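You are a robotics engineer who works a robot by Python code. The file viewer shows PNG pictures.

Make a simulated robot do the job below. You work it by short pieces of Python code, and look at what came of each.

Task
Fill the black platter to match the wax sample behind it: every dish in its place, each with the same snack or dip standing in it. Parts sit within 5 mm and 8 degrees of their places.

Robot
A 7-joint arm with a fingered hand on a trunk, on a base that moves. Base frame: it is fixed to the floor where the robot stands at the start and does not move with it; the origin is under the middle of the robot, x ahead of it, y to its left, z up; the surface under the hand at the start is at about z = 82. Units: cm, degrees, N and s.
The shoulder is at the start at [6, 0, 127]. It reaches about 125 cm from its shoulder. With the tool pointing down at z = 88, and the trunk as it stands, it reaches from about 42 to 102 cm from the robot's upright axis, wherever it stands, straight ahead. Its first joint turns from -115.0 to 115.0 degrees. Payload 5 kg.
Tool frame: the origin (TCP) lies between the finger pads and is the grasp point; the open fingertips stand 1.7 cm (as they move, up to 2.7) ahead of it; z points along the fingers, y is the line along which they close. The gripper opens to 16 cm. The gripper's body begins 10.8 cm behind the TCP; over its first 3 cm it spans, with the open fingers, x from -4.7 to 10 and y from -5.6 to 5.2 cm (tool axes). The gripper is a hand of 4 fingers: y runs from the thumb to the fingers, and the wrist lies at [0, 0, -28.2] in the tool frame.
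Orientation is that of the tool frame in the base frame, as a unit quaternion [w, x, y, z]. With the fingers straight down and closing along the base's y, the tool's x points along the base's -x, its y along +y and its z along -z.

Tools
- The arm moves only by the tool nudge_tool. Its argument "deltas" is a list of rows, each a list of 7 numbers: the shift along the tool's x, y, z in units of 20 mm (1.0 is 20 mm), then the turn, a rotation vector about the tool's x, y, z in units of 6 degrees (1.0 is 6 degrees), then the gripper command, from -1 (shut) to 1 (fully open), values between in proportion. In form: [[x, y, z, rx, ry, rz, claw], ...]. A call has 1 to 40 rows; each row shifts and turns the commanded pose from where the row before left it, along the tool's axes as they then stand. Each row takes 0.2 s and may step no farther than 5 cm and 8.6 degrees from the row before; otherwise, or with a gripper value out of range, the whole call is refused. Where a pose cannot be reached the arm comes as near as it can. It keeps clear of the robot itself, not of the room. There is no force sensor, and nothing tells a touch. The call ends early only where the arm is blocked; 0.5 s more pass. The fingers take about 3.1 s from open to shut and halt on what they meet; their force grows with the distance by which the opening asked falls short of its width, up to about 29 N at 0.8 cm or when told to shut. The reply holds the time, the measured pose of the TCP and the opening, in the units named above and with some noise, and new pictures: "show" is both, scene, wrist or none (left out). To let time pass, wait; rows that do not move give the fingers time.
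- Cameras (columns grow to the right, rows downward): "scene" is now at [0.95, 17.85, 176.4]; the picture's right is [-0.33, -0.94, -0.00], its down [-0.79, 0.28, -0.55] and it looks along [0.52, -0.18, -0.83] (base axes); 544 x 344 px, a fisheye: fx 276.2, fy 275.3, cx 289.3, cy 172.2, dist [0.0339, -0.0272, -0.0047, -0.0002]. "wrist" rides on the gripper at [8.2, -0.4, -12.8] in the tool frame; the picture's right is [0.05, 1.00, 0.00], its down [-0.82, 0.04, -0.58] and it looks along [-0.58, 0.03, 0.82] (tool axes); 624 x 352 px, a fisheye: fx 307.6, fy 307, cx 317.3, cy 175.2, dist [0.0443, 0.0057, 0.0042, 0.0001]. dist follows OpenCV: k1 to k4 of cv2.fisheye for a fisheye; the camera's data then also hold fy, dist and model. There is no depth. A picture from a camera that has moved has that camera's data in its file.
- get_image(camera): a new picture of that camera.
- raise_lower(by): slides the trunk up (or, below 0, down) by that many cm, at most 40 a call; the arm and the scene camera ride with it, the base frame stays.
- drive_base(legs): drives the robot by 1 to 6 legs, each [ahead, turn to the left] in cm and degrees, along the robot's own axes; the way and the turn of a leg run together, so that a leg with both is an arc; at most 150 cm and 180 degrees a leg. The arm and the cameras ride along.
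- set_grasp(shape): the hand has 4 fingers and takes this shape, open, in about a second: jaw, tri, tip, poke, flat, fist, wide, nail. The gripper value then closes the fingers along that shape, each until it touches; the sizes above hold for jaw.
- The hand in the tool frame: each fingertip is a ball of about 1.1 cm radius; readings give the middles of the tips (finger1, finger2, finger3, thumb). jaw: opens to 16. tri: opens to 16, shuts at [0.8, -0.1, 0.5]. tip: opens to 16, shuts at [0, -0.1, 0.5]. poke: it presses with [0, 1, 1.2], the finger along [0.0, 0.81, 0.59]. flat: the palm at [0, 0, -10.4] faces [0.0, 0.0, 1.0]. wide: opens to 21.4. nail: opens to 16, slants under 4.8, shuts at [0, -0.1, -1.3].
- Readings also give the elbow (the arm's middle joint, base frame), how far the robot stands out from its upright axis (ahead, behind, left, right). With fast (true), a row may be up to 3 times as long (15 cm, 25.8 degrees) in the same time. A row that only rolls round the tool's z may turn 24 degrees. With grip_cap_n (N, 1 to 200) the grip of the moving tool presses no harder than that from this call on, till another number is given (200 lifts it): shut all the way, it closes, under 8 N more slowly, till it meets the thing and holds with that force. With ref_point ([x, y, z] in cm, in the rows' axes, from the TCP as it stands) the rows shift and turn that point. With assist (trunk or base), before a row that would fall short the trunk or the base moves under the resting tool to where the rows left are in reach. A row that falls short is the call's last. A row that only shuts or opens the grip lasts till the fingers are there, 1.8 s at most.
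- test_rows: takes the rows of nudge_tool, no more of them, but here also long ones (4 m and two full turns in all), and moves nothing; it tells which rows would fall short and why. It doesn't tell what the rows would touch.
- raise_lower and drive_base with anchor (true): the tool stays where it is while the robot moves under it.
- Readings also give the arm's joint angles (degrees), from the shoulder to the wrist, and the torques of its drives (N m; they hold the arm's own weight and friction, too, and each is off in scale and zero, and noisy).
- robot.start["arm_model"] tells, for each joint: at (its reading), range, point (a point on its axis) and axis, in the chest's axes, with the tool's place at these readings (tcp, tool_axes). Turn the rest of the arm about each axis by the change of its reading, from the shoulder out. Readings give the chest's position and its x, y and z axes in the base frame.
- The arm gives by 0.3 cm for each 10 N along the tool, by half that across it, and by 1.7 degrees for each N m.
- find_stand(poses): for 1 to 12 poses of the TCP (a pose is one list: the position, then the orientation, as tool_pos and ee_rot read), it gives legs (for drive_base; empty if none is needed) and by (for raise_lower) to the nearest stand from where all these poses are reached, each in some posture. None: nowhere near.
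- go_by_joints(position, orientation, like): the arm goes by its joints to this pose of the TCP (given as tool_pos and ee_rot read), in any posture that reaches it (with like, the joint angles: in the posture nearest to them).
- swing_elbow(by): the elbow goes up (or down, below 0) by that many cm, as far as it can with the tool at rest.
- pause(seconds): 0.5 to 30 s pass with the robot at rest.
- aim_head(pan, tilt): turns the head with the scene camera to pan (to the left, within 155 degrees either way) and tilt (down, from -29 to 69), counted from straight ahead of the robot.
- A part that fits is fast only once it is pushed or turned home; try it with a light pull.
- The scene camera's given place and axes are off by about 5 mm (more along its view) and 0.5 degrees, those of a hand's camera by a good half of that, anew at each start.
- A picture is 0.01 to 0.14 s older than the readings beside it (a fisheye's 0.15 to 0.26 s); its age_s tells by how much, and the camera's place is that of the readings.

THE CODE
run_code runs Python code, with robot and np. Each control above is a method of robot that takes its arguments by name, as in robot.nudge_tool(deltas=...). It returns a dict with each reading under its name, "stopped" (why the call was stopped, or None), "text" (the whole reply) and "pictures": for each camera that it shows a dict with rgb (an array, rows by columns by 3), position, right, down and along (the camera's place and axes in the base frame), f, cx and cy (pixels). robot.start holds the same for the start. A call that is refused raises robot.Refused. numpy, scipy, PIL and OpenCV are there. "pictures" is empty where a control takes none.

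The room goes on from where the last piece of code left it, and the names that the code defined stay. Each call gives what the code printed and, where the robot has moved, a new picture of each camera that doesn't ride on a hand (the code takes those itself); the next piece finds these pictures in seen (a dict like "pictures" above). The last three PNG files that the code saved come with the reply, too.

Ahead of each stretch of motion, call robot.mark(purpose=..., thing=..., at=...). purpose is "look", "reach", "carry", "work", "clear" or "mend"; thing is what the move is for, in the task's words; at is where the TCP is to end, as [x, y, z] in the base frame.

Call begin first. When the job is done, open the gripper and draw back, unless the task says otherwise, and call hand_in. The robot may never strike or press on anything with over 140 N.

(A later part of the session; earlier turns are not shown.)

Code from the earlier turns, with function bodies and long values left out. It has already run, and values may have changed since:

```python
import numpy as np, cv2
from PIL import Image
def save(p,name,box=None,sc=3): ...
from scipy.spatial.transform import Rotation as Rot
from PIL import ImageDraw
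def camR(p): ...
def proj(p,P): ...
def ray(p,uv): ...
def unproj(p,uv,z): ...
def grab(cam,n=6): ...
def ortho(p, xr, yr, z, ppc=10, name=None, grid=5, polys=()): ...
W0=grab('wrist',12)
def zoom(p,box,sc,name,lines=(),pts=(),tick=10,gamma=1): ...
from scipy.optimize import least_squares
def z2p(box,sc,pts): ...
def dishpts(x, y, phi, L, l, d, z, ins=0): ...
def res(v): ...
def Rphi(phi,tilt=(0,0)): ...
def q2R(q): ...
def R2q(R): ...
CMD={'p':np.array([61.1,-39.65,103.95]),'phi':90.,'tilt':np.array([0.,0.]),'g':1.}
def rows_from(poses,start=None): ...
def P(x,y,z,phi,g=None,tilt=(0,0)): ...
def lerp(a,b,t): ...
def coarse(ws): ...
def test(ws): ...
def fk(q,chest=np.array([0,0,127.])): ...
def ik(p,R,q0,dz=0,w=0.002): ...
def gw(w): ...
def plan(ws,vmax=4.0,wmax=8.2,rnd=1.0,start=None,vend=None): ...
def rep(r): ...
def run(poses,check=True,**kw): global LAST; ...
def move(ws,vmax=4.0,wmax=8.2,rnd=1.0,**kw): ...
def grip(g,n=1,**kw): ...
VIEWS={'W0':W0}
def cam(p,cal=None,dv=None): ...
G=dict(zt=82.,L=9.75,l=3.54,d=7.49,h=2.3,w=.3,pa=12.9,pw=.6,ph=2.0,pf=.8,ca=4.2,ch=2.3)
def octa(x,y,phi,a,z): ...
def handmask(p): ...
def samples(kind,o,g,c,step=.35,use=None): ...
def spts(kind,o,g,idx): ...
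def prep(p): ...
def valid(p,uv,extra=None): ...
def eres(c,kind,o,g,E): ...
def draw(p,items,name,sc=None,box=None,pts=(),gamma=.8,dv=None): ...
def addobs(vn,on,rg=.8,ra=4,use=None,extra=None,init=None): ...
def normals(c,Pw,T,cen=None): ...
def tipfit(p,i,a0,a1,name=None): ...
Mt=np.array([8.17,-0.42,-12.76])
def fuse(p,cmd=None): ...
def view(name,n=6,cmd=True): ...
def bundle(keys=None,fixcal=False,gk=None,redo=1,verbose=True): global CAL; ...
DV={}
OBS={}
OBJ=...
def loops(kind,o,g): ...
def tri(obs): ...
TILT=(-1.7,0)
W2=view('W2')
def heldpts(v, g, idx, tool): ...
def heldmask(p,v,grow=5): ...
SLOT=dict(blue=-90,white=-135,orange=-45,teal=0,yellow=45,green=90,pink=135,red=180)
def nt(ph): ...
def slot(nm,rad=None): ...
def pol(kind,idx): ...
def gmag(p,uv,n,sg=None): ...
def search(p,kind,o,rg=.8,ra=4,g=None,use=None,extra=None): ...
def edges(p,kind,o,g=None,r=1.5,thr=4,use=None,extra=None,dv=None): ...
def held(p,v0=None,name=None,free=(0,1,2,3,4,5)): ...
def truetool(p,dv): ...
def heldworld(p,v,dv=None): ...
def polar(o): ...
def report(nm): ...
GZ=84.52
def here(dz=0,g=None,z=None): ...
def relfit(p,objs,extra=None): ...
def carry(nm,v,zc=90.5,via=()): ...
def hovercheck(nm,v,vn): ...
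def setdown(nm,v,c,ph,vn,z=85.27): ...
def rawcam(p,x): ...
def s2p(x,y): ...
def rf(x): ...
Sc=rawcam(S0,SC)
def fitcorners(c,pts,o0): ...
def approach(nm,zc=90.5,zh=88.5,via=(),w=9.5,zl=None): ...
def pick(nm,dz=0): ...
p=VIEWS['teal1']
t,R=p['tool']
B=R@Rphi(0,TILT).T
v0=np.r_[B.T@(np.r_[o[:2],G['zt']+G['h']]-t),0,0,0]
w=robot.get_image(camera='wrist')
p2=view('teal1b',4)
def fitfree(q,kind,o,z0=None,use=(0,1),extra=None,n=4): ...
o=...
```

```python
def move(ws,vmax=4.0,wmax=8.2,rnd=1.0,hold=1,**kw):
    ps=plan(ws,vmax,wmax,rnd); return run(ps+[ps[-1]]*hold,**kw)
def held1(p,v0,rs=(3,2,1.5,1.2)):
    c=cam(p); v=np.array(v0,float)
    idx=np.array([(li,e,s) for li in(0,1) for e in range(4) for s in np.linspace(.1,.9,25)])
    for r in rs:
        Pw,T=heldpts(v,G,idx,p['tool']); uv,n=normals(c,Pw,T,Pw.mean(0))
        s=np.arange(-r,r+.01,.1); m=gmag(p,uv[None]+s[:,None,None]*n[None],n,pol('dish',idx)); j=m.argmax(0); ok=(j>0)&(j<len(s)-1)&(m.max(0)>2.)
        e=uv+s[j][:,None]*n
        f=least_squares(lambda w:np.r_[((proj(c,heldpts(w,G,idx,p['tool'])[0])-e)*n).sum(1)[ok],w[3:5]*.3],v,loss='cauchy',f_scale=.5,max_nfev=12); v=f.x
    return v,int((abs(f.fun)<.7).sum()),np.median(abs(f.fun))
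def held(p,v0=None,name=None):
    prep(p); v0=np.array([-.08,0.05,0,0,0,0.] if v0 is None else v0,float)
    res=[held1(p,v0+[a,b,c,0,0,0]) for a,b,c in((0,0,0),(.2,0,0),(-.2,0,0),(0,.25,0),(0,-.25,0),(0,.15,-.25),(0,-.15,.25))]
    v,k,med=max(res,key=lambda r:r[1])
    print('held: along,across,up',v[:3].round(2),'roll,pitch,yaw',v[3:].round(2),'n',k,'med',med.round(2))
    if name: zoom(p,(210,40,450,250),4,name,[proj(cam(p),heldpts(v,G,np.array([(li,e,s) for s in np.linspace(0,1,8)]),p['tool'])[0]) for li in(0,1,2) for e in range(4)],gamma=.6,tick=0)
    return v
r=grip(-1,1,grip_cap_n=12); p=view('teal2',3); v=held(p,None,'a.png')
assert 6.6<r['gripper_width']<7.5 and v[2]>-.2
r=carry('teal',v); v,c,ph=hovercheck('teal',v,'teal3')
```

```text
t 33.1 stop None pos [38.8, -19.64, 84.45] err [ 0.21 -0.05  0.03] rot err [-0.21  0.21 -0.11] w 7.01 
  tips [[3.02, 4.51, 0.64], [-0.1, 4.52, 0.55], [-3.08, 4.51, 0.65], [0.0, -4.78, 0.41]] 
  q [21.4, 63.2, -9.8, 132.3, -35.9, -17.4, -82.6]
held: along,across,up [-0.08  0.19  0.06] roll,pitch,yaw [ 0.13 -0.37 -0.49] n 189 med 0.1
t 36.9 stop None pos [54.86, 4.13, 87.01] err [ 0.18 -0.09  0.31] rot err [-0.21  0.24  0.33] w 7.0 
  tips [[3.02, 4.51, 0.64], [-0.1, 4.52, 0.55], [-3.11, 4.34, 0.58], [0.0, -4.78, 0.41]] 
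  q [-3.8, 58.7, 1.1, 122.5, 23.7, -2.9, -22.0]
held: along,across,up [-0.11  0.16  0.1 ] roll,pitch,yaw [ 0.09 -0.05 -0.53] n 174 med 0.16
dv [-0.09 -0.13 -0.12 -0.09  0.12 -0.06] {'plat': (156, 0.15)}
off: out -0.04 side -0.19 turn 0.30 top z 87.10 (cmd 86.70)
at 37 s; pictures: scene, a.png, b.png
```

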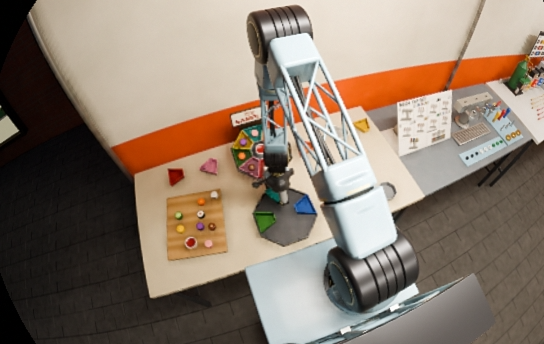

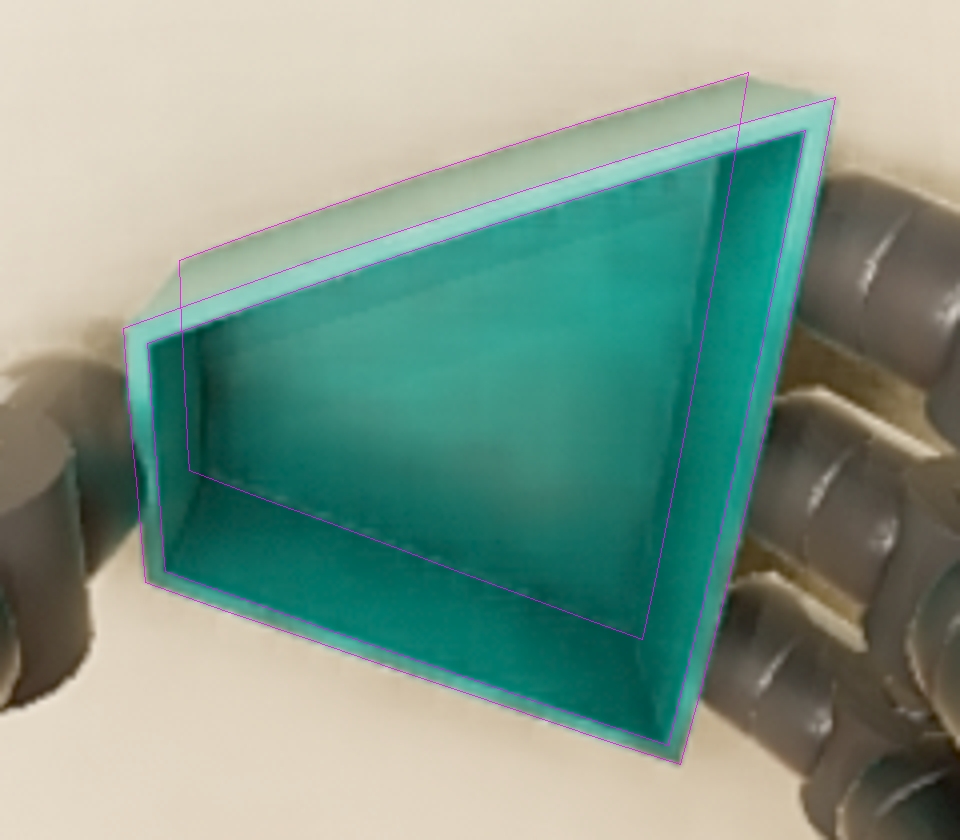

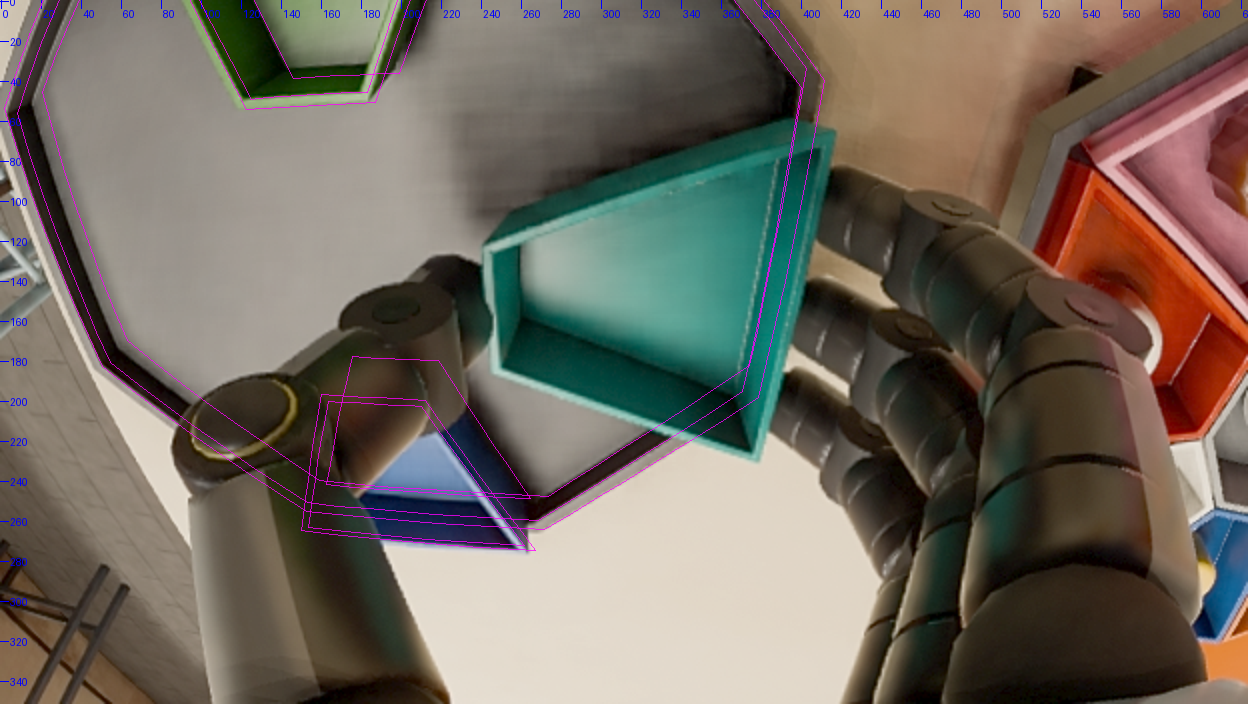

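```python
def setdown(nm,v,c,ph,vn,top=85.38):
    s=slot(nm); d=s[:2]-c[:2]; z=CMD['p'][2]+top-c[2]; z=float(np.clip(z,84.95,85.45))
    tg=CMD['p'][:2]+d*.8; ph2=CMD['phi']+((s[2]-ph+180)%360-180)*.6
    move([P(*tg,z,ph2,-1,TILT)],vmax=1.0,hold=0)
    robot.mark(purpose='clear',thing=nm+' dish',at=[*tg,90])
    grip(gw(9.0))
    p=view(vn,4,cmd=False); v2=held(p,v); hm=heldmask(p,v2,6)|placedmask(p); dv,Es=relfit(p,['plat'],hm); DV[vn]=dv; OBS[vn,'plat']=dict(Es[0],use=None,extra=hm)
    c2,ph2=heldworld(p,v2,dv); OBJ[nm+'P']=['dishP',np.r_[c2[:2],s[2]+(ph2-s[2]+180)%360-180]]
    OBS[vn,nm+'P']=dict(edges(p,'dishP',OBJ[nm+'P'][1],r=2,dv=dv,use=(0,1)),use=(0,1),extra=None); print('top z',c2[2].round(2)); report(nm)
    draw(p,[OBJ['plat']]+[OBJ[k] for k in OBJ if k.endswith('P')],'b.png',box=(0,0,624,352),gamma=.6,dv=dv,sc=2)
def placedmask(p,skip=None,grow=4):
    m=np.zeros(p['rgb'].shape[:2],np.uint8); c=cam(p)
    for k,(kind,o) in OBJ.items():
        if k.endswith('P') and k!=skip:
            Ls=loops(kind,o,G); Pw=np.concatenate([np.linspace(L[e],L[(e+1)%len(L)],5) for L in(Ls[0],Ls[2]) for e in range(len(L))])
            cv2.fillConvexPoly(m,cv2.convexHull(proj(c,Pw).astype(np.int32)),1)
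    return cv2.dilate(m,np.ones((2*grow+1,2*grow+1),np.uint8))
def hovercheck(nm,v,vn):
    p=view(vn,4,cmd=False); v=held(p,v); hm0=heldmask(p,v); hm=hm0|placedmask(p); dv,Es=relfit(p,['plat'],hm); DV[vn]=dv
    OBS[vn,'plat']=dict(Es[0],use=None,extra=hm)
    c,ph=heldworld(p,v,dv); s=slot(nm); n,t=nt(s[2]); d=c[:2]-s[:2]
    print('off: out %.2f side %.2f turn %.2f top z %.2f (cmd %.2f)'%(d@n,d@t,(ph-s[2]+180)%360-180,c[2],CMD['p'][2]))
    draw(p,[OBJ['plat']]+[OBJ[k] for k in OBJ if k.endswith('P')],'b.png',box=(0,0,624,352),gamma=.6,dv=dv,sc=2)
    return v,c,ph
setdown('teal',v,c,ph,'teal4')
for k in list(OBS):
    if k[0]=='teal0': del OBS[k]
for vn,nm in(('g3','blueP'),('g4','blueP'),('teal4','greenP'),('teal3','greenP')):
    OBS[vn,nm]=dict(edges(VIEWS[vn],'dishP',OBJ[nm][1],r=2,dv=DV[vn],use=(0,1)),use=(0,1),extra=None)
bundle(redo=2)
for nm in('blue','green','teal'): report(nm)
print({k:v.round(2).tolist() for k,v in DV.items()})
```

```text
t 38.0 stop None pos [54.85, 4.23, 85.39] err [ 0.14 -0.14  0.41] rot err [-0.27 -0.33 -0.14] w 7.0 
  tips [[3.02, 4.51, 0.64], [-0.02, 4.37, 0.61], [-3.11, 4.34, 0.58], [0.0, -4.89, 0.4]] 
  q [-3.4, 60.8, 1.9, 121.7, 23.7, -4.9, -21.5]
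t 39.5 stop None pos [54.8, 4.34, 84.94] err [ 0.09 -0.03 -0.04] rot err [-0.28  0.15 -0.06] w 9.04 
  tips [[3.0, 5.58, 0.59], [0.16, 5.57, 0.61], [-3.08, 5.68, 0.59], [0.01, -5.7, 0.38]] 
  q [-3.7, 61.1, 1.6, 121.2, 23.7, -4.1, -21.6]
held: along,across,up [-0.11  0.14  0.38] roll,pitch,yaw [ 0.1  -0.39 -0.74] n 176 med 0.12
dv [-0.04 -0.16 -0.07 -0.12  0.06 -0.03] {'plat': (149, 0.1)}
top z 85.38
teal radius 8.27 side 0.03 turn -0.4
CAL [-0.07  0.02  0.11 -0.29 -0.01  0.25] sd [0.05 0.05 0.05 0.02 0.03 0.04]
{'zt': (81.92, 0.06), 'L': (9.89, 0.02), 'l': (3.6, 0.01), 'd': (7.59, 0.01), 'h': (2.44, 0.03), 'w': (0.28, 0.0), 'pa': (12.77, 0.02), 'pw': (0.59, 0.01), 'ph': (1.8, 0.04), 'pf': (0.79, 0.03), 'ca': (4.3, 0.1), 'ch': (2.4, 0.15), 'tp': (0.27, 0.01), 'pt': (-0.03, 0.06), 'pi': (0.08, 0.02)}
{'blue': [62.24, -47.85, 37.7], 'blueP': [46.66, -4.37, -88.05], 'green': [55.8, -17.45, -37.71], 'greenP': [45.97, 12.45, 91.44], 'plat': [46.26, 4.17, 1.94], 'tealP': [54.64, 4.44, 1.48], 'white': [79.38, -37.78, 71.88], 'yellow': [80.42, -51.67, 6.45]}
{'W0/blue': 0.21, 'W0/yellow': 0.42, 'W0/white': 0.31, 'W0/green': 0.23, 'W1/blue': 0.21, 'W2/blue': 0.28, 'W4/plat': 0.22, 'W0/plat': 0.1, 'W4/green': 0.45, 'W5/plat': 0.2, 'W5/green': 0.36, 'W7/blueP': 0.3, 'W7/plat': 0.26, 'g3/plat': 0.24, 'g4/plat': 0.35, 'g4/greenP': 0.32, 'teal3/plat': 0.24, 'teal4/plat': 0.24, 'teal4/tealP': 0.29, 'g3/blueP': 0.29, 'g4/blueP': 0.27, 'teal4/greenP': 0.3, 'teal3/greenP': 0.46} tips [-1.   0.4  0.9 -1.4  0.8  0.3  1.6  0.5  1.9 -1.9  0.3 -1.  -2.3 -0.3]
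blue radius 8.55 side 0.11 turn 0.0
green radius 8.29 side 0.01 turn -0.5
teal radius 8.38 side -0.01 turn -0.5
{'W0': [0.01, 0.01, 0.0, 0.04, -0.03, 0.03], 'W1': [-0.03, -0.03, -0.0, -0.04, 0.03, -0.0], 'W2': [0.0, 0.01, -0.01, 0.02, 0.02, 0.04], 'W4': [0.03, 0.07, 0.13, 0.05, -0.01, 0.02], 'W5': [-0.07, -0.02, -0.06, -0.03, 0.05, -0.09], 'W7': [0.05, 0.1, 0.07, 0.02, -0.07, 0.06], 'g3': [-0.04, -0.01, -0.03, 0.05, 0.06, -0.03], 'g4': [0.04, 0.02, 0.02, -0.02, -0.03, 0.13], 'teal3': [-0.03, -0.07, -0.07, -0.06, 0.07, -0.07], 'teal4': [-0.01, -0.09, -0.03, -0.08, -0.01, -0.04]}
at 40 s; pictures: scene, b.png
```

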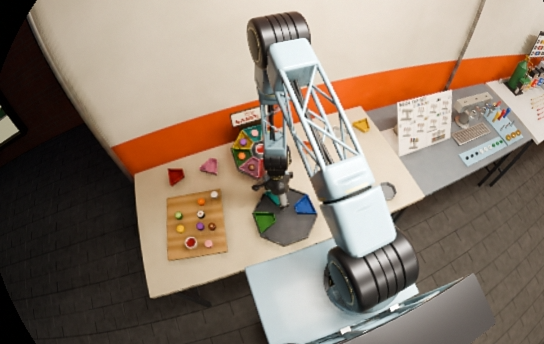

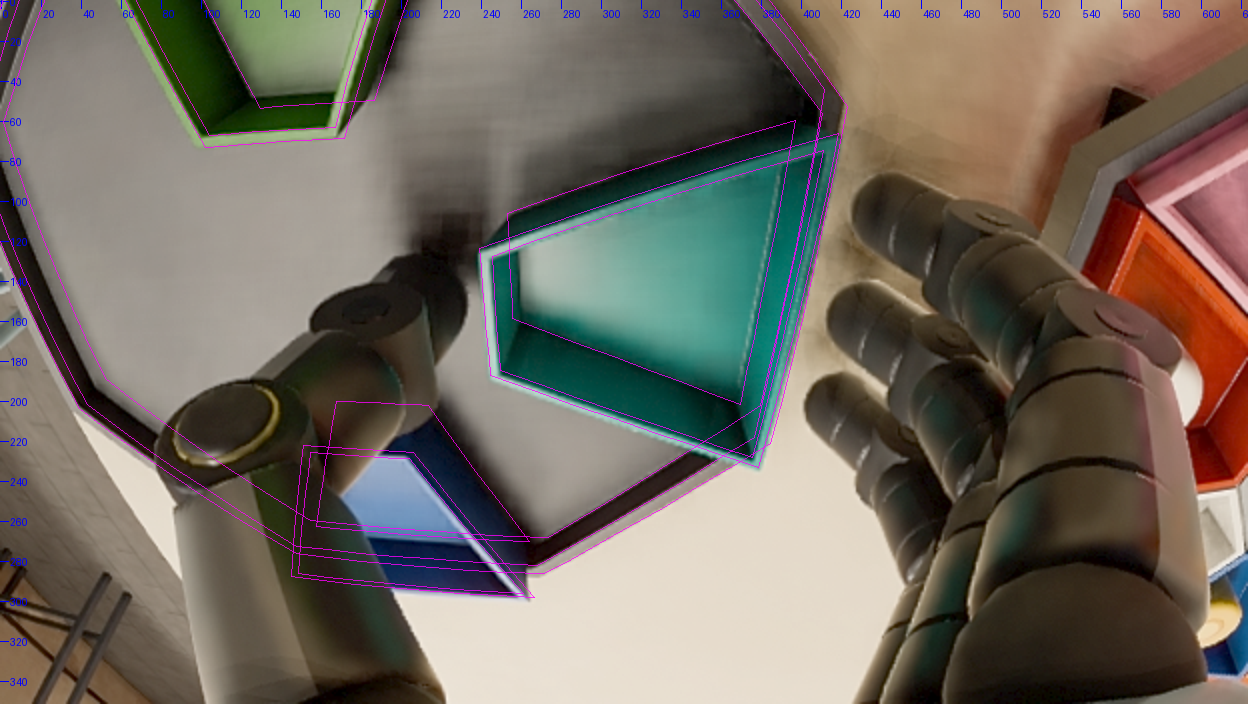

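```python
an=np.radians([-22.5,-67.5,-112.5,-157.5,157.5,112.5,67.5,22.5])
Ro=12.1/np.cos(np.pi/8); Ri=4.45/np.cos(np.pi/8)
def sloc(r,a,z): return np.array([r*np.cos(np.radians(a)),r*np.sin(np.radians(a)),z])
ob=[(Sc,z2p((215,80),8,[q])[0],sloc(Ro,np.degrees(a),3.23),1.) for q,a in zip([(365,207),(535,280),(592,437),(513,598),(332,657),(160,578),(107,408),(195,250)],an)]
c0=cam(W0,None,DV['W0']); c4=cam(VIEWS['teal4'],None,DV['teal4']); c3=cam(VIEWS['teal3'],None,DV['teal3'])
ob+=[(c0,z2p((550,110),7,[(357,192)])[0],sloc(Ro,-157.5,3.23),.7),(c0,z2p((550,110),7,[(366,558)])[0],sloc(Ri,-157.5,3.23),.7),(c0,z2p((550,110),7,[(468,556)])[0],sloc(Ri,157.5,3.23),.7),(c0,z2p((550,110),7,[(455,815)])[0],sloc(Ri,67.5,3.23),1)]
def sT(x): return Rot.from_euler('zyx',[0,0,0]).as_matrix()@Rot.from_euler('z',x[3],degrees=True).as_matrix()@Rot.from_euler('y',-x[4],degrees=True).as_matrix(),x[:3]
def rf(x):
    R,t=sT(x); return np.concatenate([(proj(c,R@q+t)-uv)/s for c,uv,q,s in ob])
f=least_squares(rf,[78,4,90,2,25],loss='soft_l1'); SP=f.x; print(SP.round(2),f.fun.round(1))
R,t=sT(SP); print((octa(0,0,0,12.77,1.8)@R.T+t).round(1)); print((octa(0,0,0,12.1,3.2)@R.T+t).round(1))
def sdraw(c,box,sc,name,circ=()):
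    R,t=sT(SP); L=[]
    for k,a in SLOT.items():
        Q=dishpts(*(8.3*nt(a)[0]),a,G['L'],G['l'],G['d'],3.23)
        for e in range(4): L.append(proj(c,np.linspace(Q[e],Q[(e+1)%4],6)@R.T+t))
    for z,a in((1.8,12.77),(0,12.77)):
        Q=octa(0,0,0,a,z)
        for e in range(8): L.append(proj(c,np.linspace(Q[e],Q[(e+1)%8],6)@R.T+t))
    for (x,y,z,r) in circ: L.append(proj(c,np.array([[x+r*np.cos(s),y+r*np.sin(s),z] for s in np.linspace(0,6.3,30)])@R.T+t))
    zoom(c,box,sc,name,L,gamma=.8)
sdraw(Sc,(220,95,295,170),12,'a.png'); sdraw(c0,(550,110,624,290),5,'b.png'); sdraw(c3,(470,0,624,352),3,'c.png')
```

```text
[77.71  5.14 88.12  1.73 18.65] [ 0.8  0.2  0.1  0.4  0.9  0.9  0.5  0.6 -0.1  0.4 -0.4 -0.2 -0.4 -0.2
  0.1  0.9 -0.4  0.6  0.7  0.1 -0.2  0.3  0.2 -0.5]
[[89.1 10.8 93.9]
 [81.8 18.  91.5]
 [71.7 17.7 88.1]
 [64.9 10.  85.7]
 [65.2 -0.5 85.7]
 [72.5 -7.8 88.1]
 [82.5 -7.5 91.5]
 [89.4  0.2 93.9]]
[[88.  10.5 95. ]
 [81.1 17.4 92.8]
 [71.6 17.1 89.5]
 [65.1  9.8 87.3]
 [65.4 -0.2 87.3]
 [72.3 -7.1 89.5]
 [81.8 -6.8 92.8]
 [88.3  0.4 95. ]]
at 40 s; pictures: a.png, b.png, c.png
```

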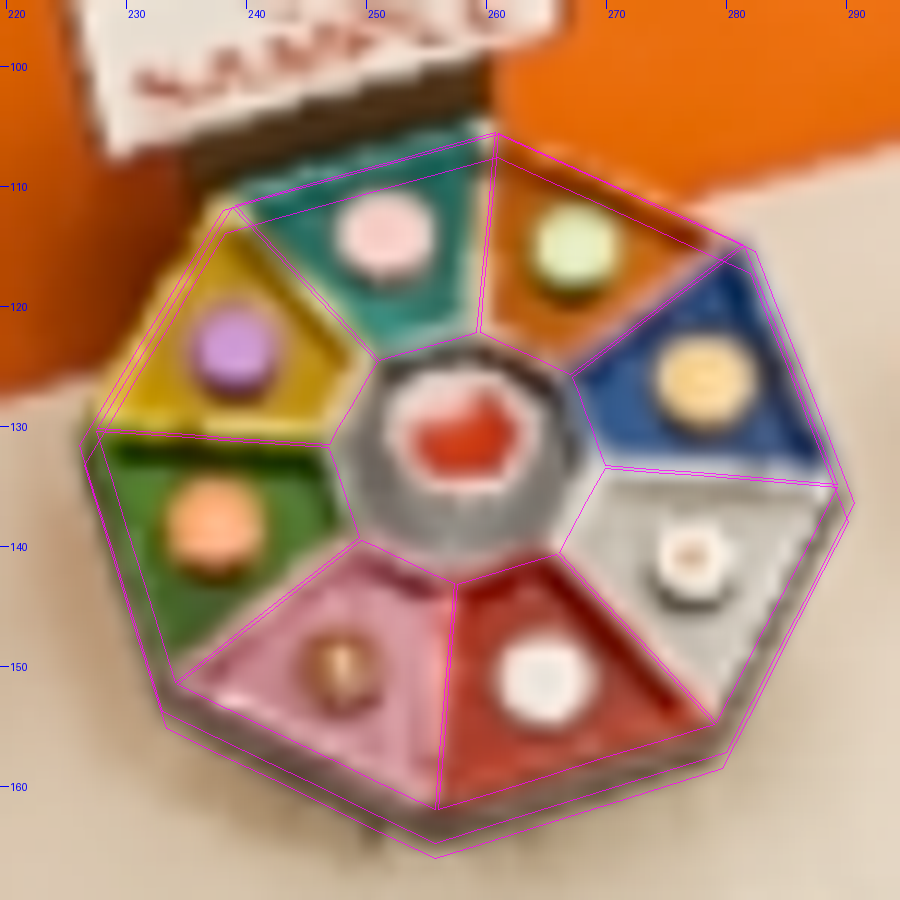

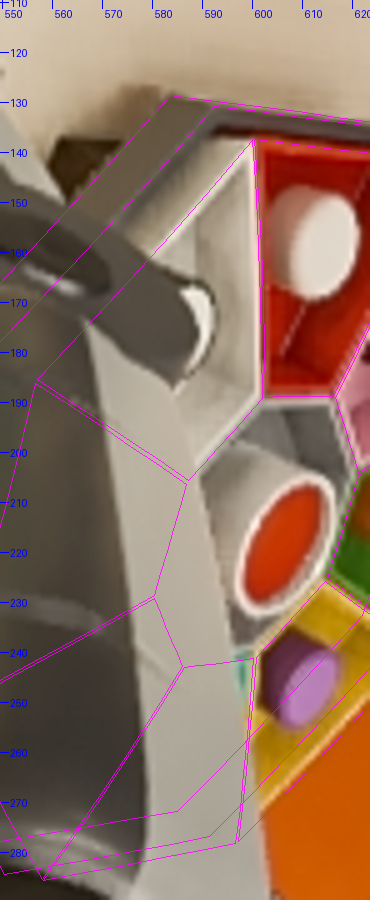

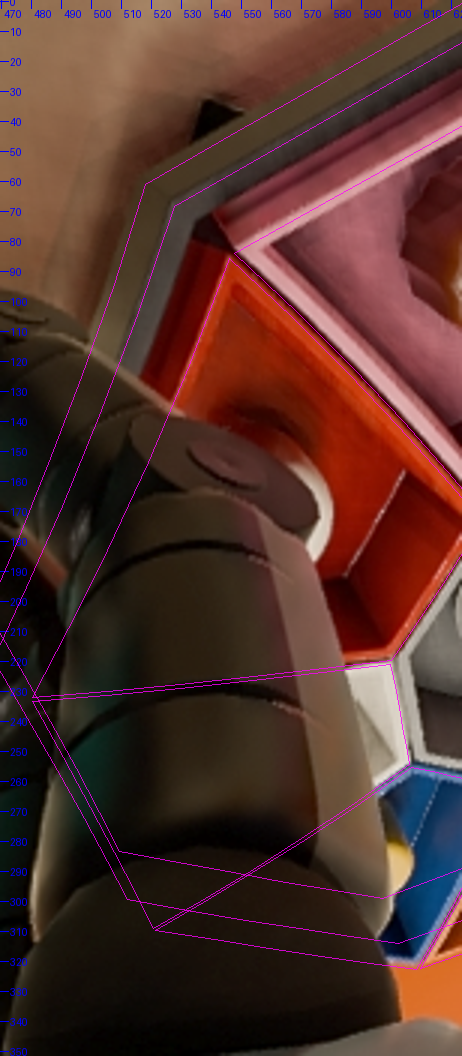

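```python
def toolplane(p,x0,name,yr=(-12,12),zr=(-11,3),ppc=45):
    t,R=p['tool']; ys=yr[0]+(np.arange(int((yr[1]-yr[0])*ppc))+.5)/ppc; zs=zr[0]+(np.arange(int((zr[1]-zr[0])*ppc))+.5)/ppc
    Z,Y=np.meshgrid(zs,ys,indexing='ij'); uv=proj(cam(p),np.stack([np.full_like(Y,x0),Y,Z],-1)@R.T+t).astype(np.float32)
    im=cv2.remap((255*(p['rgb']/255.)**.6).astype(np.uint8),uv[...,0],uv[...,1],cv2.INTER_CUBIC); I=Image.fromarray(im); d=ImageDraw.Draw(I,'RGBA')
    for y in range(int(yr[0]),int(yr[1])): u=(y-yr[0])*ppc; d.line([(u,0),(u,I.height)],fill=(0,255,255,70)); d.text((u+1,2),str(y),fill=(0,0,255,255))
    for z in range(int(zr[0]),int(zr[1])): v=(z-zr[0])*ppc; d.line([(0,v),(I.width,v)],fill=(0,255,255,70)); d.text((1,v+1),str(z),fill=(0,0,255,255))
    I.save(name)
toolplane(W2,3.3,'c.png'); toolplane(W2,.3,'b.png')
approach('yellow',via=[P(57,-14,90.5,3,gw(9.5),TILT)])
```

```text
t 43.9 stop None pos [80.51, -51.69, 88.55] err [ 0.01 -0.02  0.05] rot err [-0.1   0.07  0.03] w 9.28 
  tips [[2.98, 5.76, 0.53], [0.1, 5.79, 0.64], [-3.03, 5.77, 0.61], [-0.03, -5.97, 0.38]] 
  q [33.3, 84.0, -5.0, 41.6, 7.5, 53.3, -44.8]
yellow0 yellow [ 80.44 -51.58   5.85] 176
[ 80.44 -51.59   5.94]
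at 44 s; pictures: scene, c.png, b.png, a.png
```

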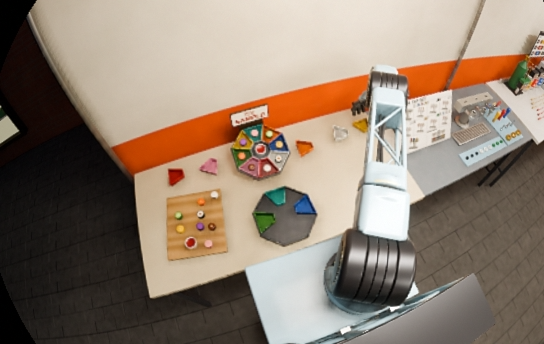

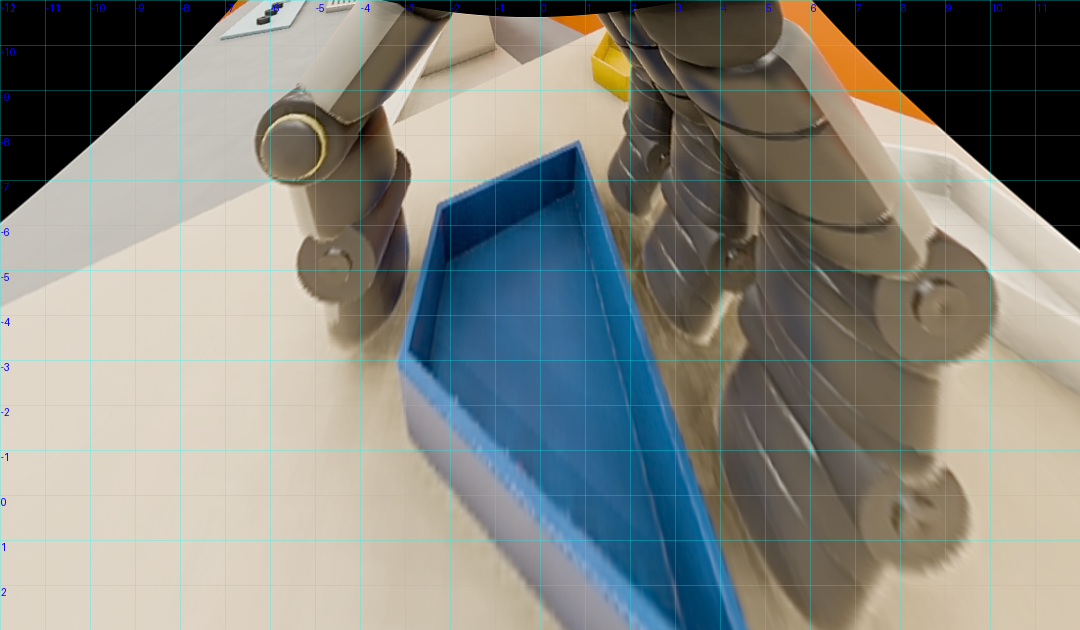

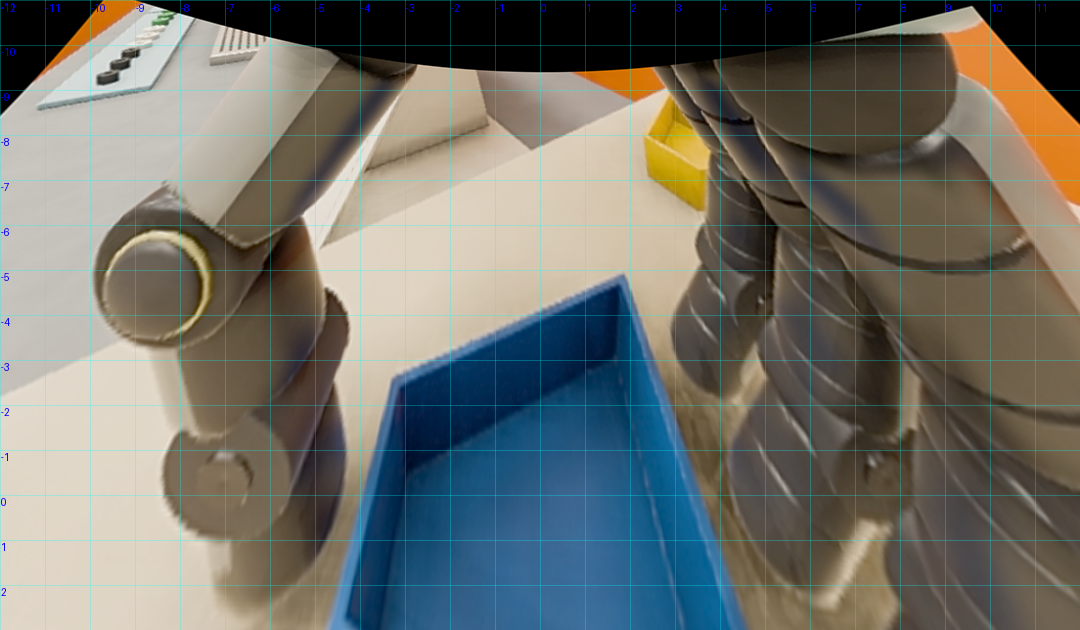

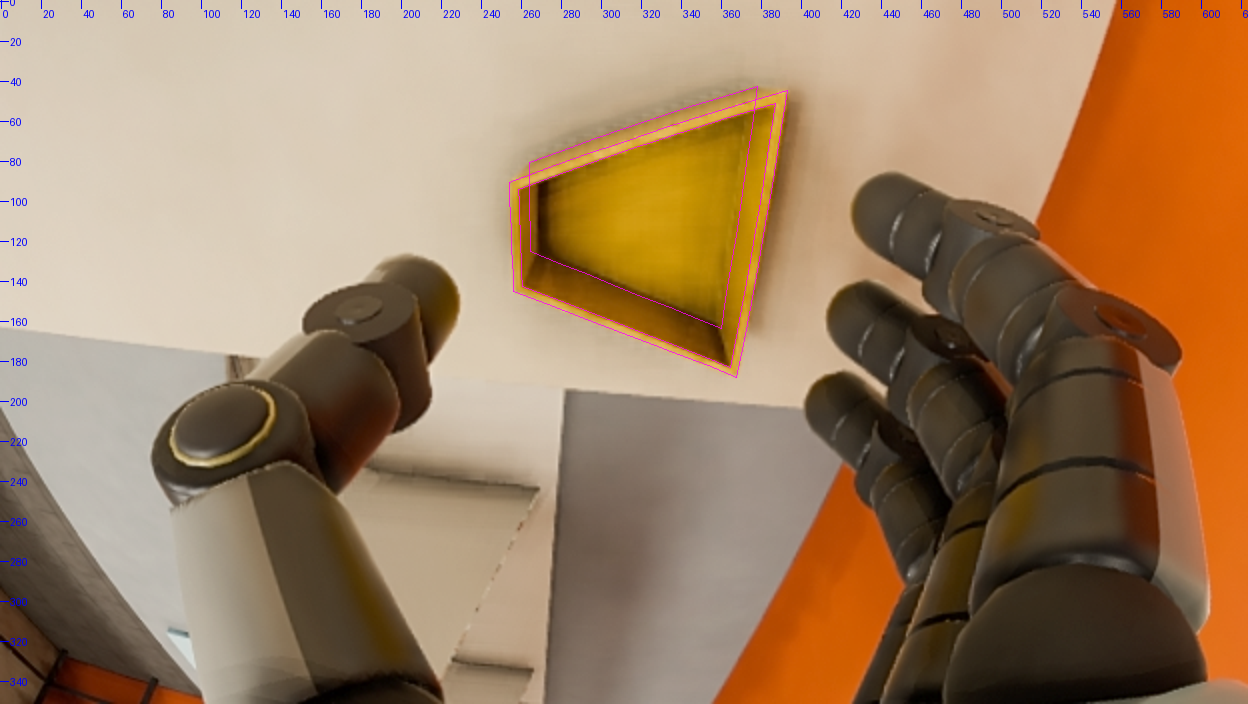

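```python
def pick(nm,dz=0,off=.08):
    o=OBJ[nm][1]; n,t=nt(o[2]); gp=o[:2]+off*n
    move([P(*gp,GZ+dz,o[2],None,TILT)],vmax=2.2)
    p=view(nm+'1',3); v=held(p,[-off,.05,0,0,0,0])
    assert abs(v[0])<.7 and abs(v[1])<.6 and -.3<v[2]<.45 and abs(v[5])<4, v
    r=grip(-1,1,grip_cap_n=12); assert 6.6<r['gripper_width']<7.5
    p=view(nm+'2',3); return held(p)
v=pick('yellow',-.04)
r=carry('yellow',v,91,via=[P(55,-16,91.5,30,-1,TILT)]); v,c,ph=hovercheck('yellow',v,'yellow3')
```

```text
t 45.3 stop None pos [80.64, -51.69, 84.55] err [ 0.12 -0.11  0.07] rot err [-0.17 -0.01  0.22] w 9.28 
  tips [[2.98, 5.76, 0.53], [0.1, 5.79, 0.64], [-3.03, 5.77, 0.61], [-0.03, -5.97, 0.38]] 
  q [33.4, 88.7, -5.0, 36.6, 7.5, 53.5, -44.0]
held: along,across,up [-0.18  0.01 -0.14] roll,pitch,yaw [ 0.29  0.01 -0.05] n 181 med 0.3
t 46.8 stop None pos [80.62, -51.7, 84.56] err [ 0.1  -0.12  0.08] rot err [-0.17 -0.01  0.22] w 7.12 
  tips [[2.95, 4.49, 0.68], [0.04, 4.47, 0.62], [-3.01, 4.44, 0.62], [-0.01, -4.85, 0.35]] 
  q [33.4, 88.7, -5.0, 36.7, 7.5, 53.5, -44.0]
held: along,across,up [-0.26  0.02 -0.12] roll,pitch,yaw [ 0.16 -0.53 -0.04] n 154 med 0.29
t 52.0 stop None pos [52.17, 10.12, 86.66] err [ 0.03 -0.31 -0.04] rot err [-0.21  0.02 -0.05] w 7.0 
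  tips [[3.05, 4.58, 0.54], [0.04, 4.47, 0.62], [-3.04, 4.41, 0.63], [-0.01, -4.85, 0.35]] 
  q [-10.3, 58.7, 1.8, 124.6, 7.5, -4.7, -43.2]
held: along,across,up [-0.13  0.01 -0.07] roll,pitch,yaw [-0.26  0.52 -0.4 ] n 167 med 0.18
dv [-0.11  0.01 -0.03  0.07  0.1  -0.1 ] {'plat': (98, 0.18)}
off: out -0.02 side -0.24 turn -0.40 top z 86.70 (cmd 86.70)
at 52 s; pictures: scene, b.png
```

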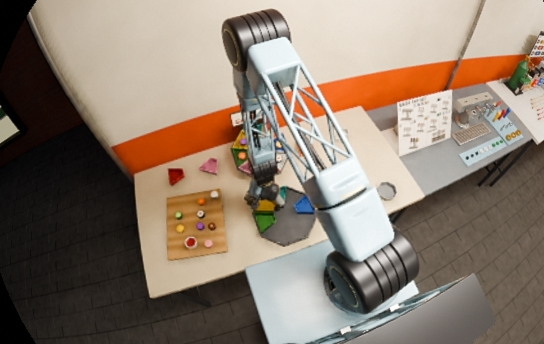

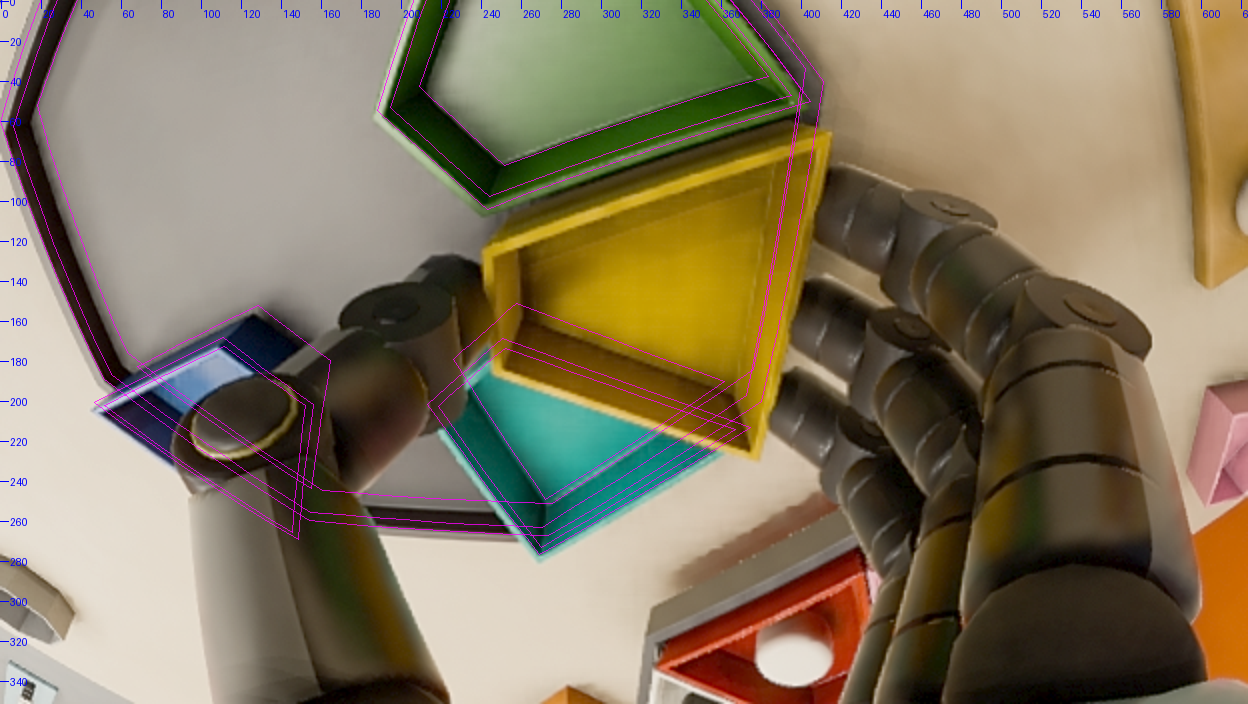

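```python
def relfit2(p,hm0,skip=None,verbose=True):
    prep(p); hm=hm0|placedmask(p); objs=['plat']+[k for k in OBJ if k.endswith('P') and k!=skip]
    def get(dv,r): 
        return {o:edges(p,OBJ[o][0],OBJ[o][1],r=r,extra=hm if o=='plat' else hm0,dv=dv,thr=4,use=None if o=='plat' else (0,1)) for o in objs}
    out=[]
    for d0 in((0,0),(.15,0),(-.15,0),(0,.15),(0,-.15)):
        dv=np.array([0,0,0,d0[0],d0[1],0.])
        for r in(2.5,1.8,1.3):
            Es={o:E for o,E in get(dv,r).items() if len(E['idx'])>3}
            def raw(x): c=cam(p,None,x); return np.concatenate([eres(c,OBJ[o][0],OBJ[o][1],G,E) for o,E in Es.items()])
            def rf(x):
                q=raw(x)/(.3*r); q=np.sign(q)*np.sqrt(2*np.log1p(q*q/2))*.4
                return np.r_[q,x/[.12,.12,.12,.08,.08,.08]]
            dv=least_squares(rf,dv,max_nfev=8).x
        w=np.concatenate([E['wt'] for E in Es.values()]); out.append(((w*(abs(raw(dv)/w)<.8)).sum(),dv,Es))
    sc,dv,Es=max(out,key=lambda a:a[0]); c=cam(p,None,dv)
    if verbose: print('dv',dv.round(2),[int(a[0]) for a in out],{o:(len(E['idx']),round(float(np.median(abs(eres(c,OBJ[o][0],OBJ[o][1],G,E)))),2)) for o,E in Es.items()})
    for o in Es: Es[o].update(use=None if o=='plat' else (0,1),extra=hm if o=='plat' else hm0)
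    return dv,Es
def hovercheck(nm,v,vn,new=True):
    p=view(vn,4,cmd=False) if new else VIEWS[vn]; v=held(p,v); hm0=heldmask(p,v); dv,Es=relfit2(p,hm0); DV[vn]=dv
    for o in Es: OBS[vn,o]=Es[o]
    c,ph=heldworld(p,v,dv); s=slot(nm); n,t=nt(s[2]); d=c[:2]-s[:2]
    print('off: out %.2f side %.2f turn %.2f top z %.2f (cmd %.2f)'%(d@n,d@t,(ph-s[2]+180)%360-180,c[2],CMD['p'][2]))
    draw(p,[OBJ['plat']]+[OBJ[k] for k in OBJ if k.endswith('P')],'b.png',box=(0,0,624,352),gamma=.6,dv=dv,sc=2.3)
    return v,c,ph
def draw(p,items,name,sc=None,box=None,pts=(),gamma=.8,dv=None,nl=2):
    c=cam(p,None,dv) if 'tool' in p else p; lines=[]
    for kind,o in items:
        for Lp in loops(kind,o,G)[:nl]:
            for e in range(len(Lp)): lines.append(proj(c,np.linspace(Lp[e],Lp[(e+1)%len(Lp)],8)))
    if box is None:
        A=np.concatenate(lines); H,Wd=p['rgb'].shape[:2]
        box=(max(0,int(A[:,0].min())-15),max(0,int(A[:,1].min())-15),min(Wd,int(A[:,0].max())+15),min(H,int(A[:,1].max())+15))
    sc=sc or min(1200/(box[2]-box[0]),850/(box[3]-box[1]))
    return zoom(p,box,sc,name,lines,pts,tick=20,gamma=gamma)
v,c,ph=hovercheck('yellow',v,'yellow3',False)
```

```text
held: along,across,up [-0.13  0.01 -0.07] roll,pitch,yaw [-0.25  0.56 -0.41] n 165 med 0.17
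dv [-0.04  0.07  0.03  0.1  -0.16  0.13] [228, 328, 231, 167, 327] {'plat': (165, 0.29), 'blueP': (61, 0.22), 'greenP': (66, 0.35), 'tealP': (87, 0.12)}
off: out 0.03 side -0.15 turn -0.41 top z 86.36 (cmd 86.70)
at 52 s; pictures: b.png
```

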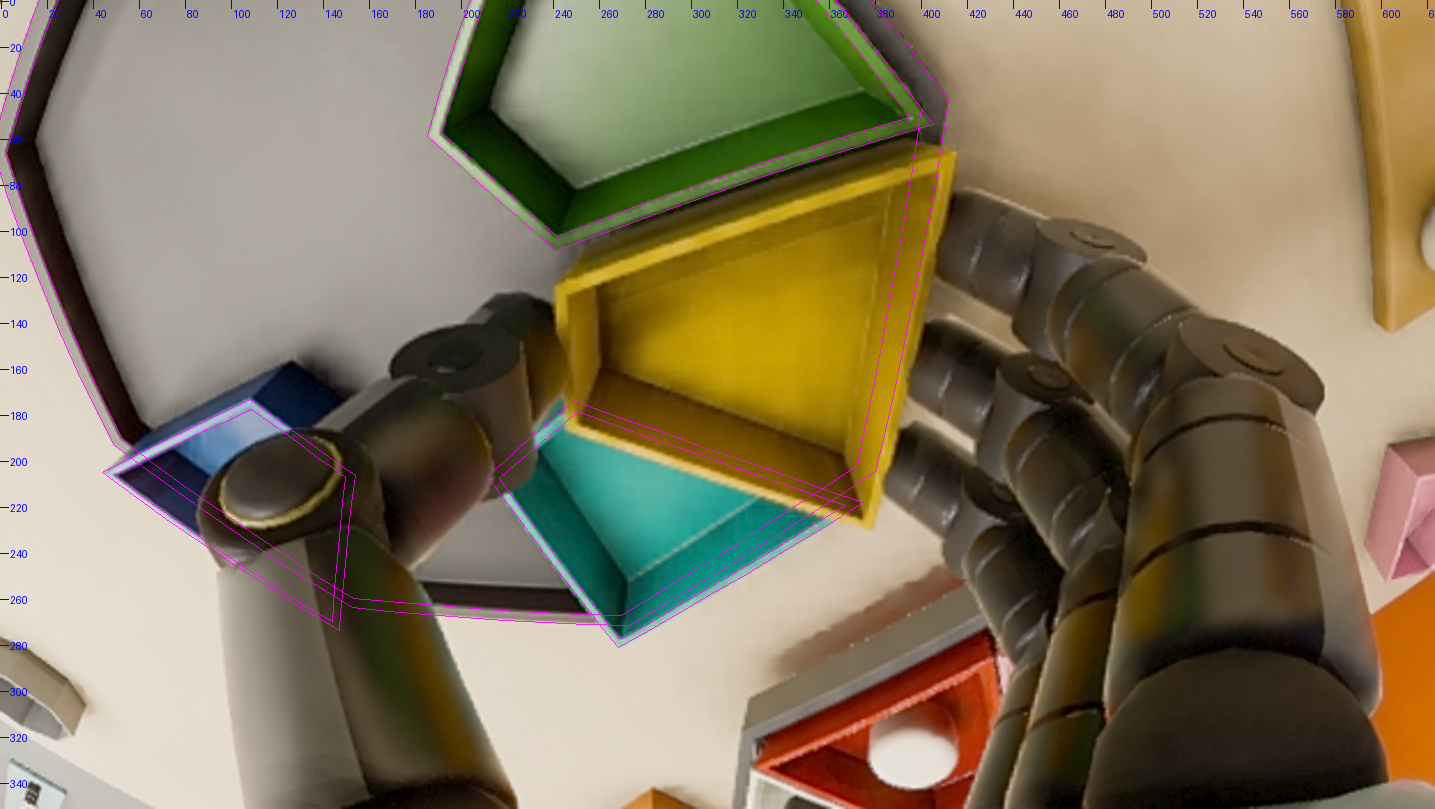

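```python
def setdown(nm,v,c,ph,vn,z=85.28):
    s=slot(nm); d=s[:2]-c[:2]
    tg=CMD['p'][:2]+d*.8; ph2=CMD['phi']+((s[2]-ph+180)%360-180)*.6
    ws=[P(*tg,z,ph2,-1,TILT)]
    if CMD['p'][2]>87.5: ws=[P(*tg,87.4,ph2,-1,TILT)]+ws
    move(ws,vmax=1.1,hold=0,rnd=.5)
    robot.mark(purpose='clear',thing=nm+' dish',at=[*tg,90])
    grip(gw(9.0))
    p=view(vn,4,cmd=False); v2=held(p,v); hm=heldmask(p,v2,4); dv,Es=relfit2(p,hm); DV[vn]=dv
    for o in Es: OBS[vn,o]=Es[o]
    c2,ph2=heldworld(p,v2,dv); OBJ[nm+'P']=['dishP',np.r_[c2[:2],s[2]+(ph2-s[2]+180)%360-180]]
    OBS[vn,nm+'P']=dict(edges(p,'dishP',OBJ[nm+'P'][1],r=2,dv=dv,use=(0,1)),use=(0,1),extra=None); print('top z',c2[2].round(2)); report(nm)
    draw(p,[OBJ['plat']]+[OBJ[k] for k in OBJ if k.endswith('P')],'b.png',box=(0,0,624,352),gamma=.6,dv=dv,sc=2.3)
setdown('yellow',v,c,ph,'yellow4')
HZ=87.9
print(OBJ['pink'])
```

```text
t 52.9 stop None pos [52.05, 10.32, 85.4] err [ 0.02 -0.17  0.12] rot err [ 0.02 -0.33  0.21] w 7.0 
  tips [[3.08, 4.42, 0.59], [-0.01, 4.38, 0.6], [-3.04, 4.41, 0.63], [-0.01, -4.85, 0.35]] 
  q [-10.0, 60.2, 2.0, 123.9, 7.0, -5.7, -43.4]
t 54.3 stop None pos [52.09, 10.46, 85.23] err [ 0.06 -0.03 -0.05] rot err [0.03 0.03 0.22] w 9.28 
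  tips [[2.95, 5.69, 0.59], [-0.02, 5.66, 0.55], [-2.95, 5.76, 0.64], [-0.01, -5.81, 0.35]] 
  q [-10.2, 60.5, 1.9, 123.7, 7.1, -5.6, -43.3]
held: along,across,up [-0.16  0.01  0.11] roll,pitch,yaw [-0.31  0.2  -0.33] n 184 med 0.2
dv [-0.07  0.07 -0.08 -0.09 -0.11  0.14] [306, 208, 279, 141, 310] {'plat': (123, 0.51), 'blueP': (56, 0.18), 'greenP': (42, 0.21), 'tealP': (120, 0.2)}
top z 85.14
yellow radius 8.27 side 0.01 turn 0.3
['dish', array([ 81.61680078,  29.6289239 , 145.93054476])]
at 54 s; pictures: scene, b.png
```

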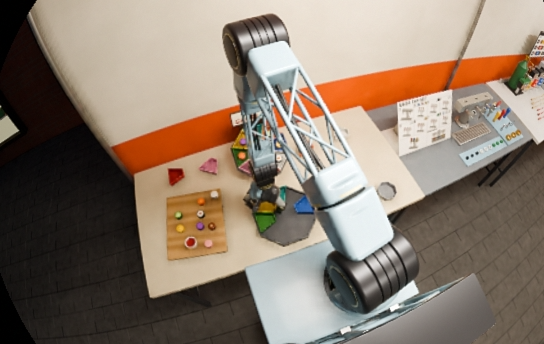

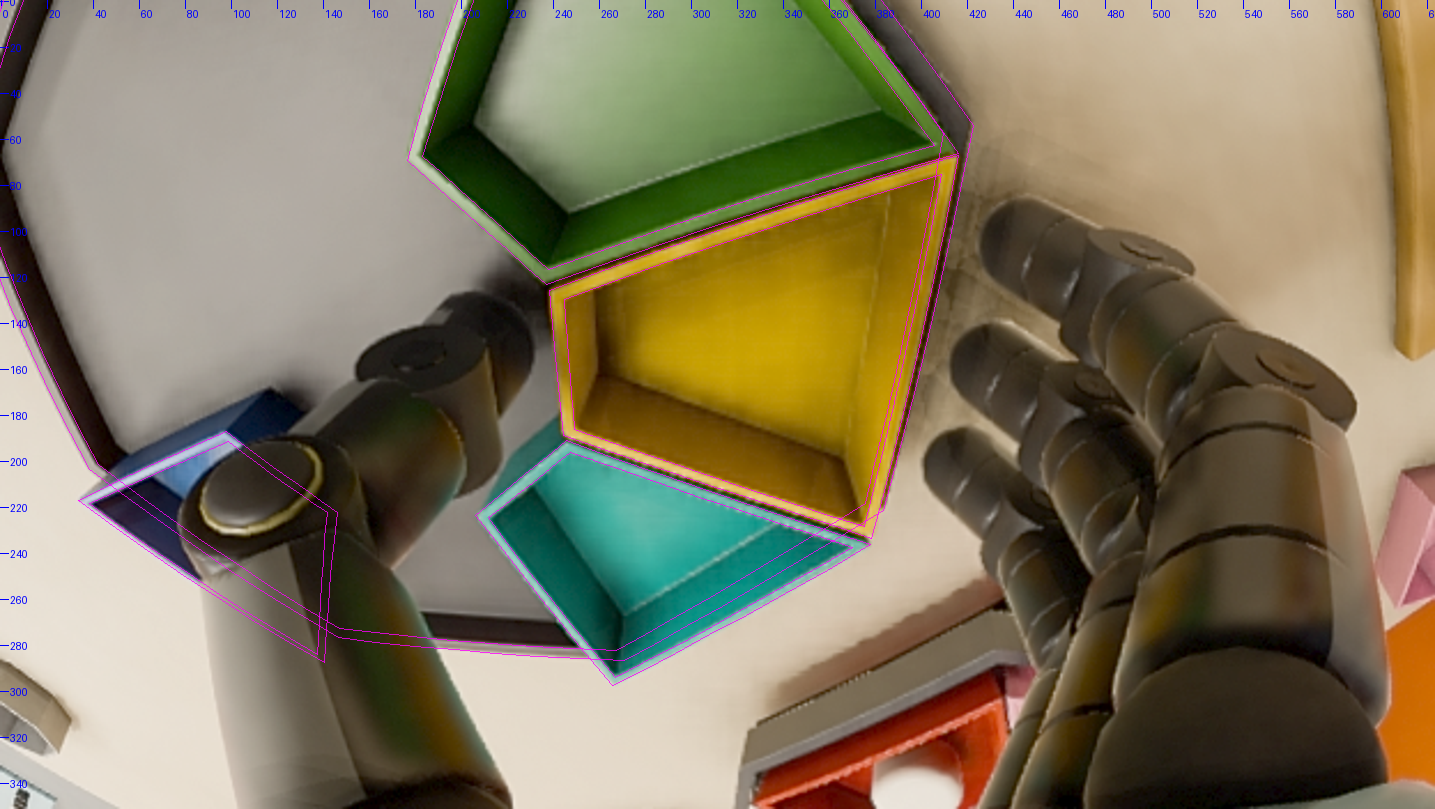

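```python
approach('pink',zc=92,via=[P(62,29,92.5,105,gw(9.5),TILT)],zl=90.5)
```

```text
t 58.4 stop None pos [81.6, 29.65, 88.46] err [ 0.05 -0.02 -0.04] rot err [-0.07  0.1   0.02] w 9.44 
  tips [[2.97, 5.82, 0.52], [0.08, 5.77, 0.53], [-3.01, 5.87, 0.58], [0.04, -6.04, 0.45]] 
  q [-10.9, 74.8, 18.2, 67.2, -24.5, 42.7, -111.2]
pink0 pink [ 81.51  29.57 144.33] 169
[ 81.49  29.57 144.38]
at 58 s; pictures: scene, a.png
```

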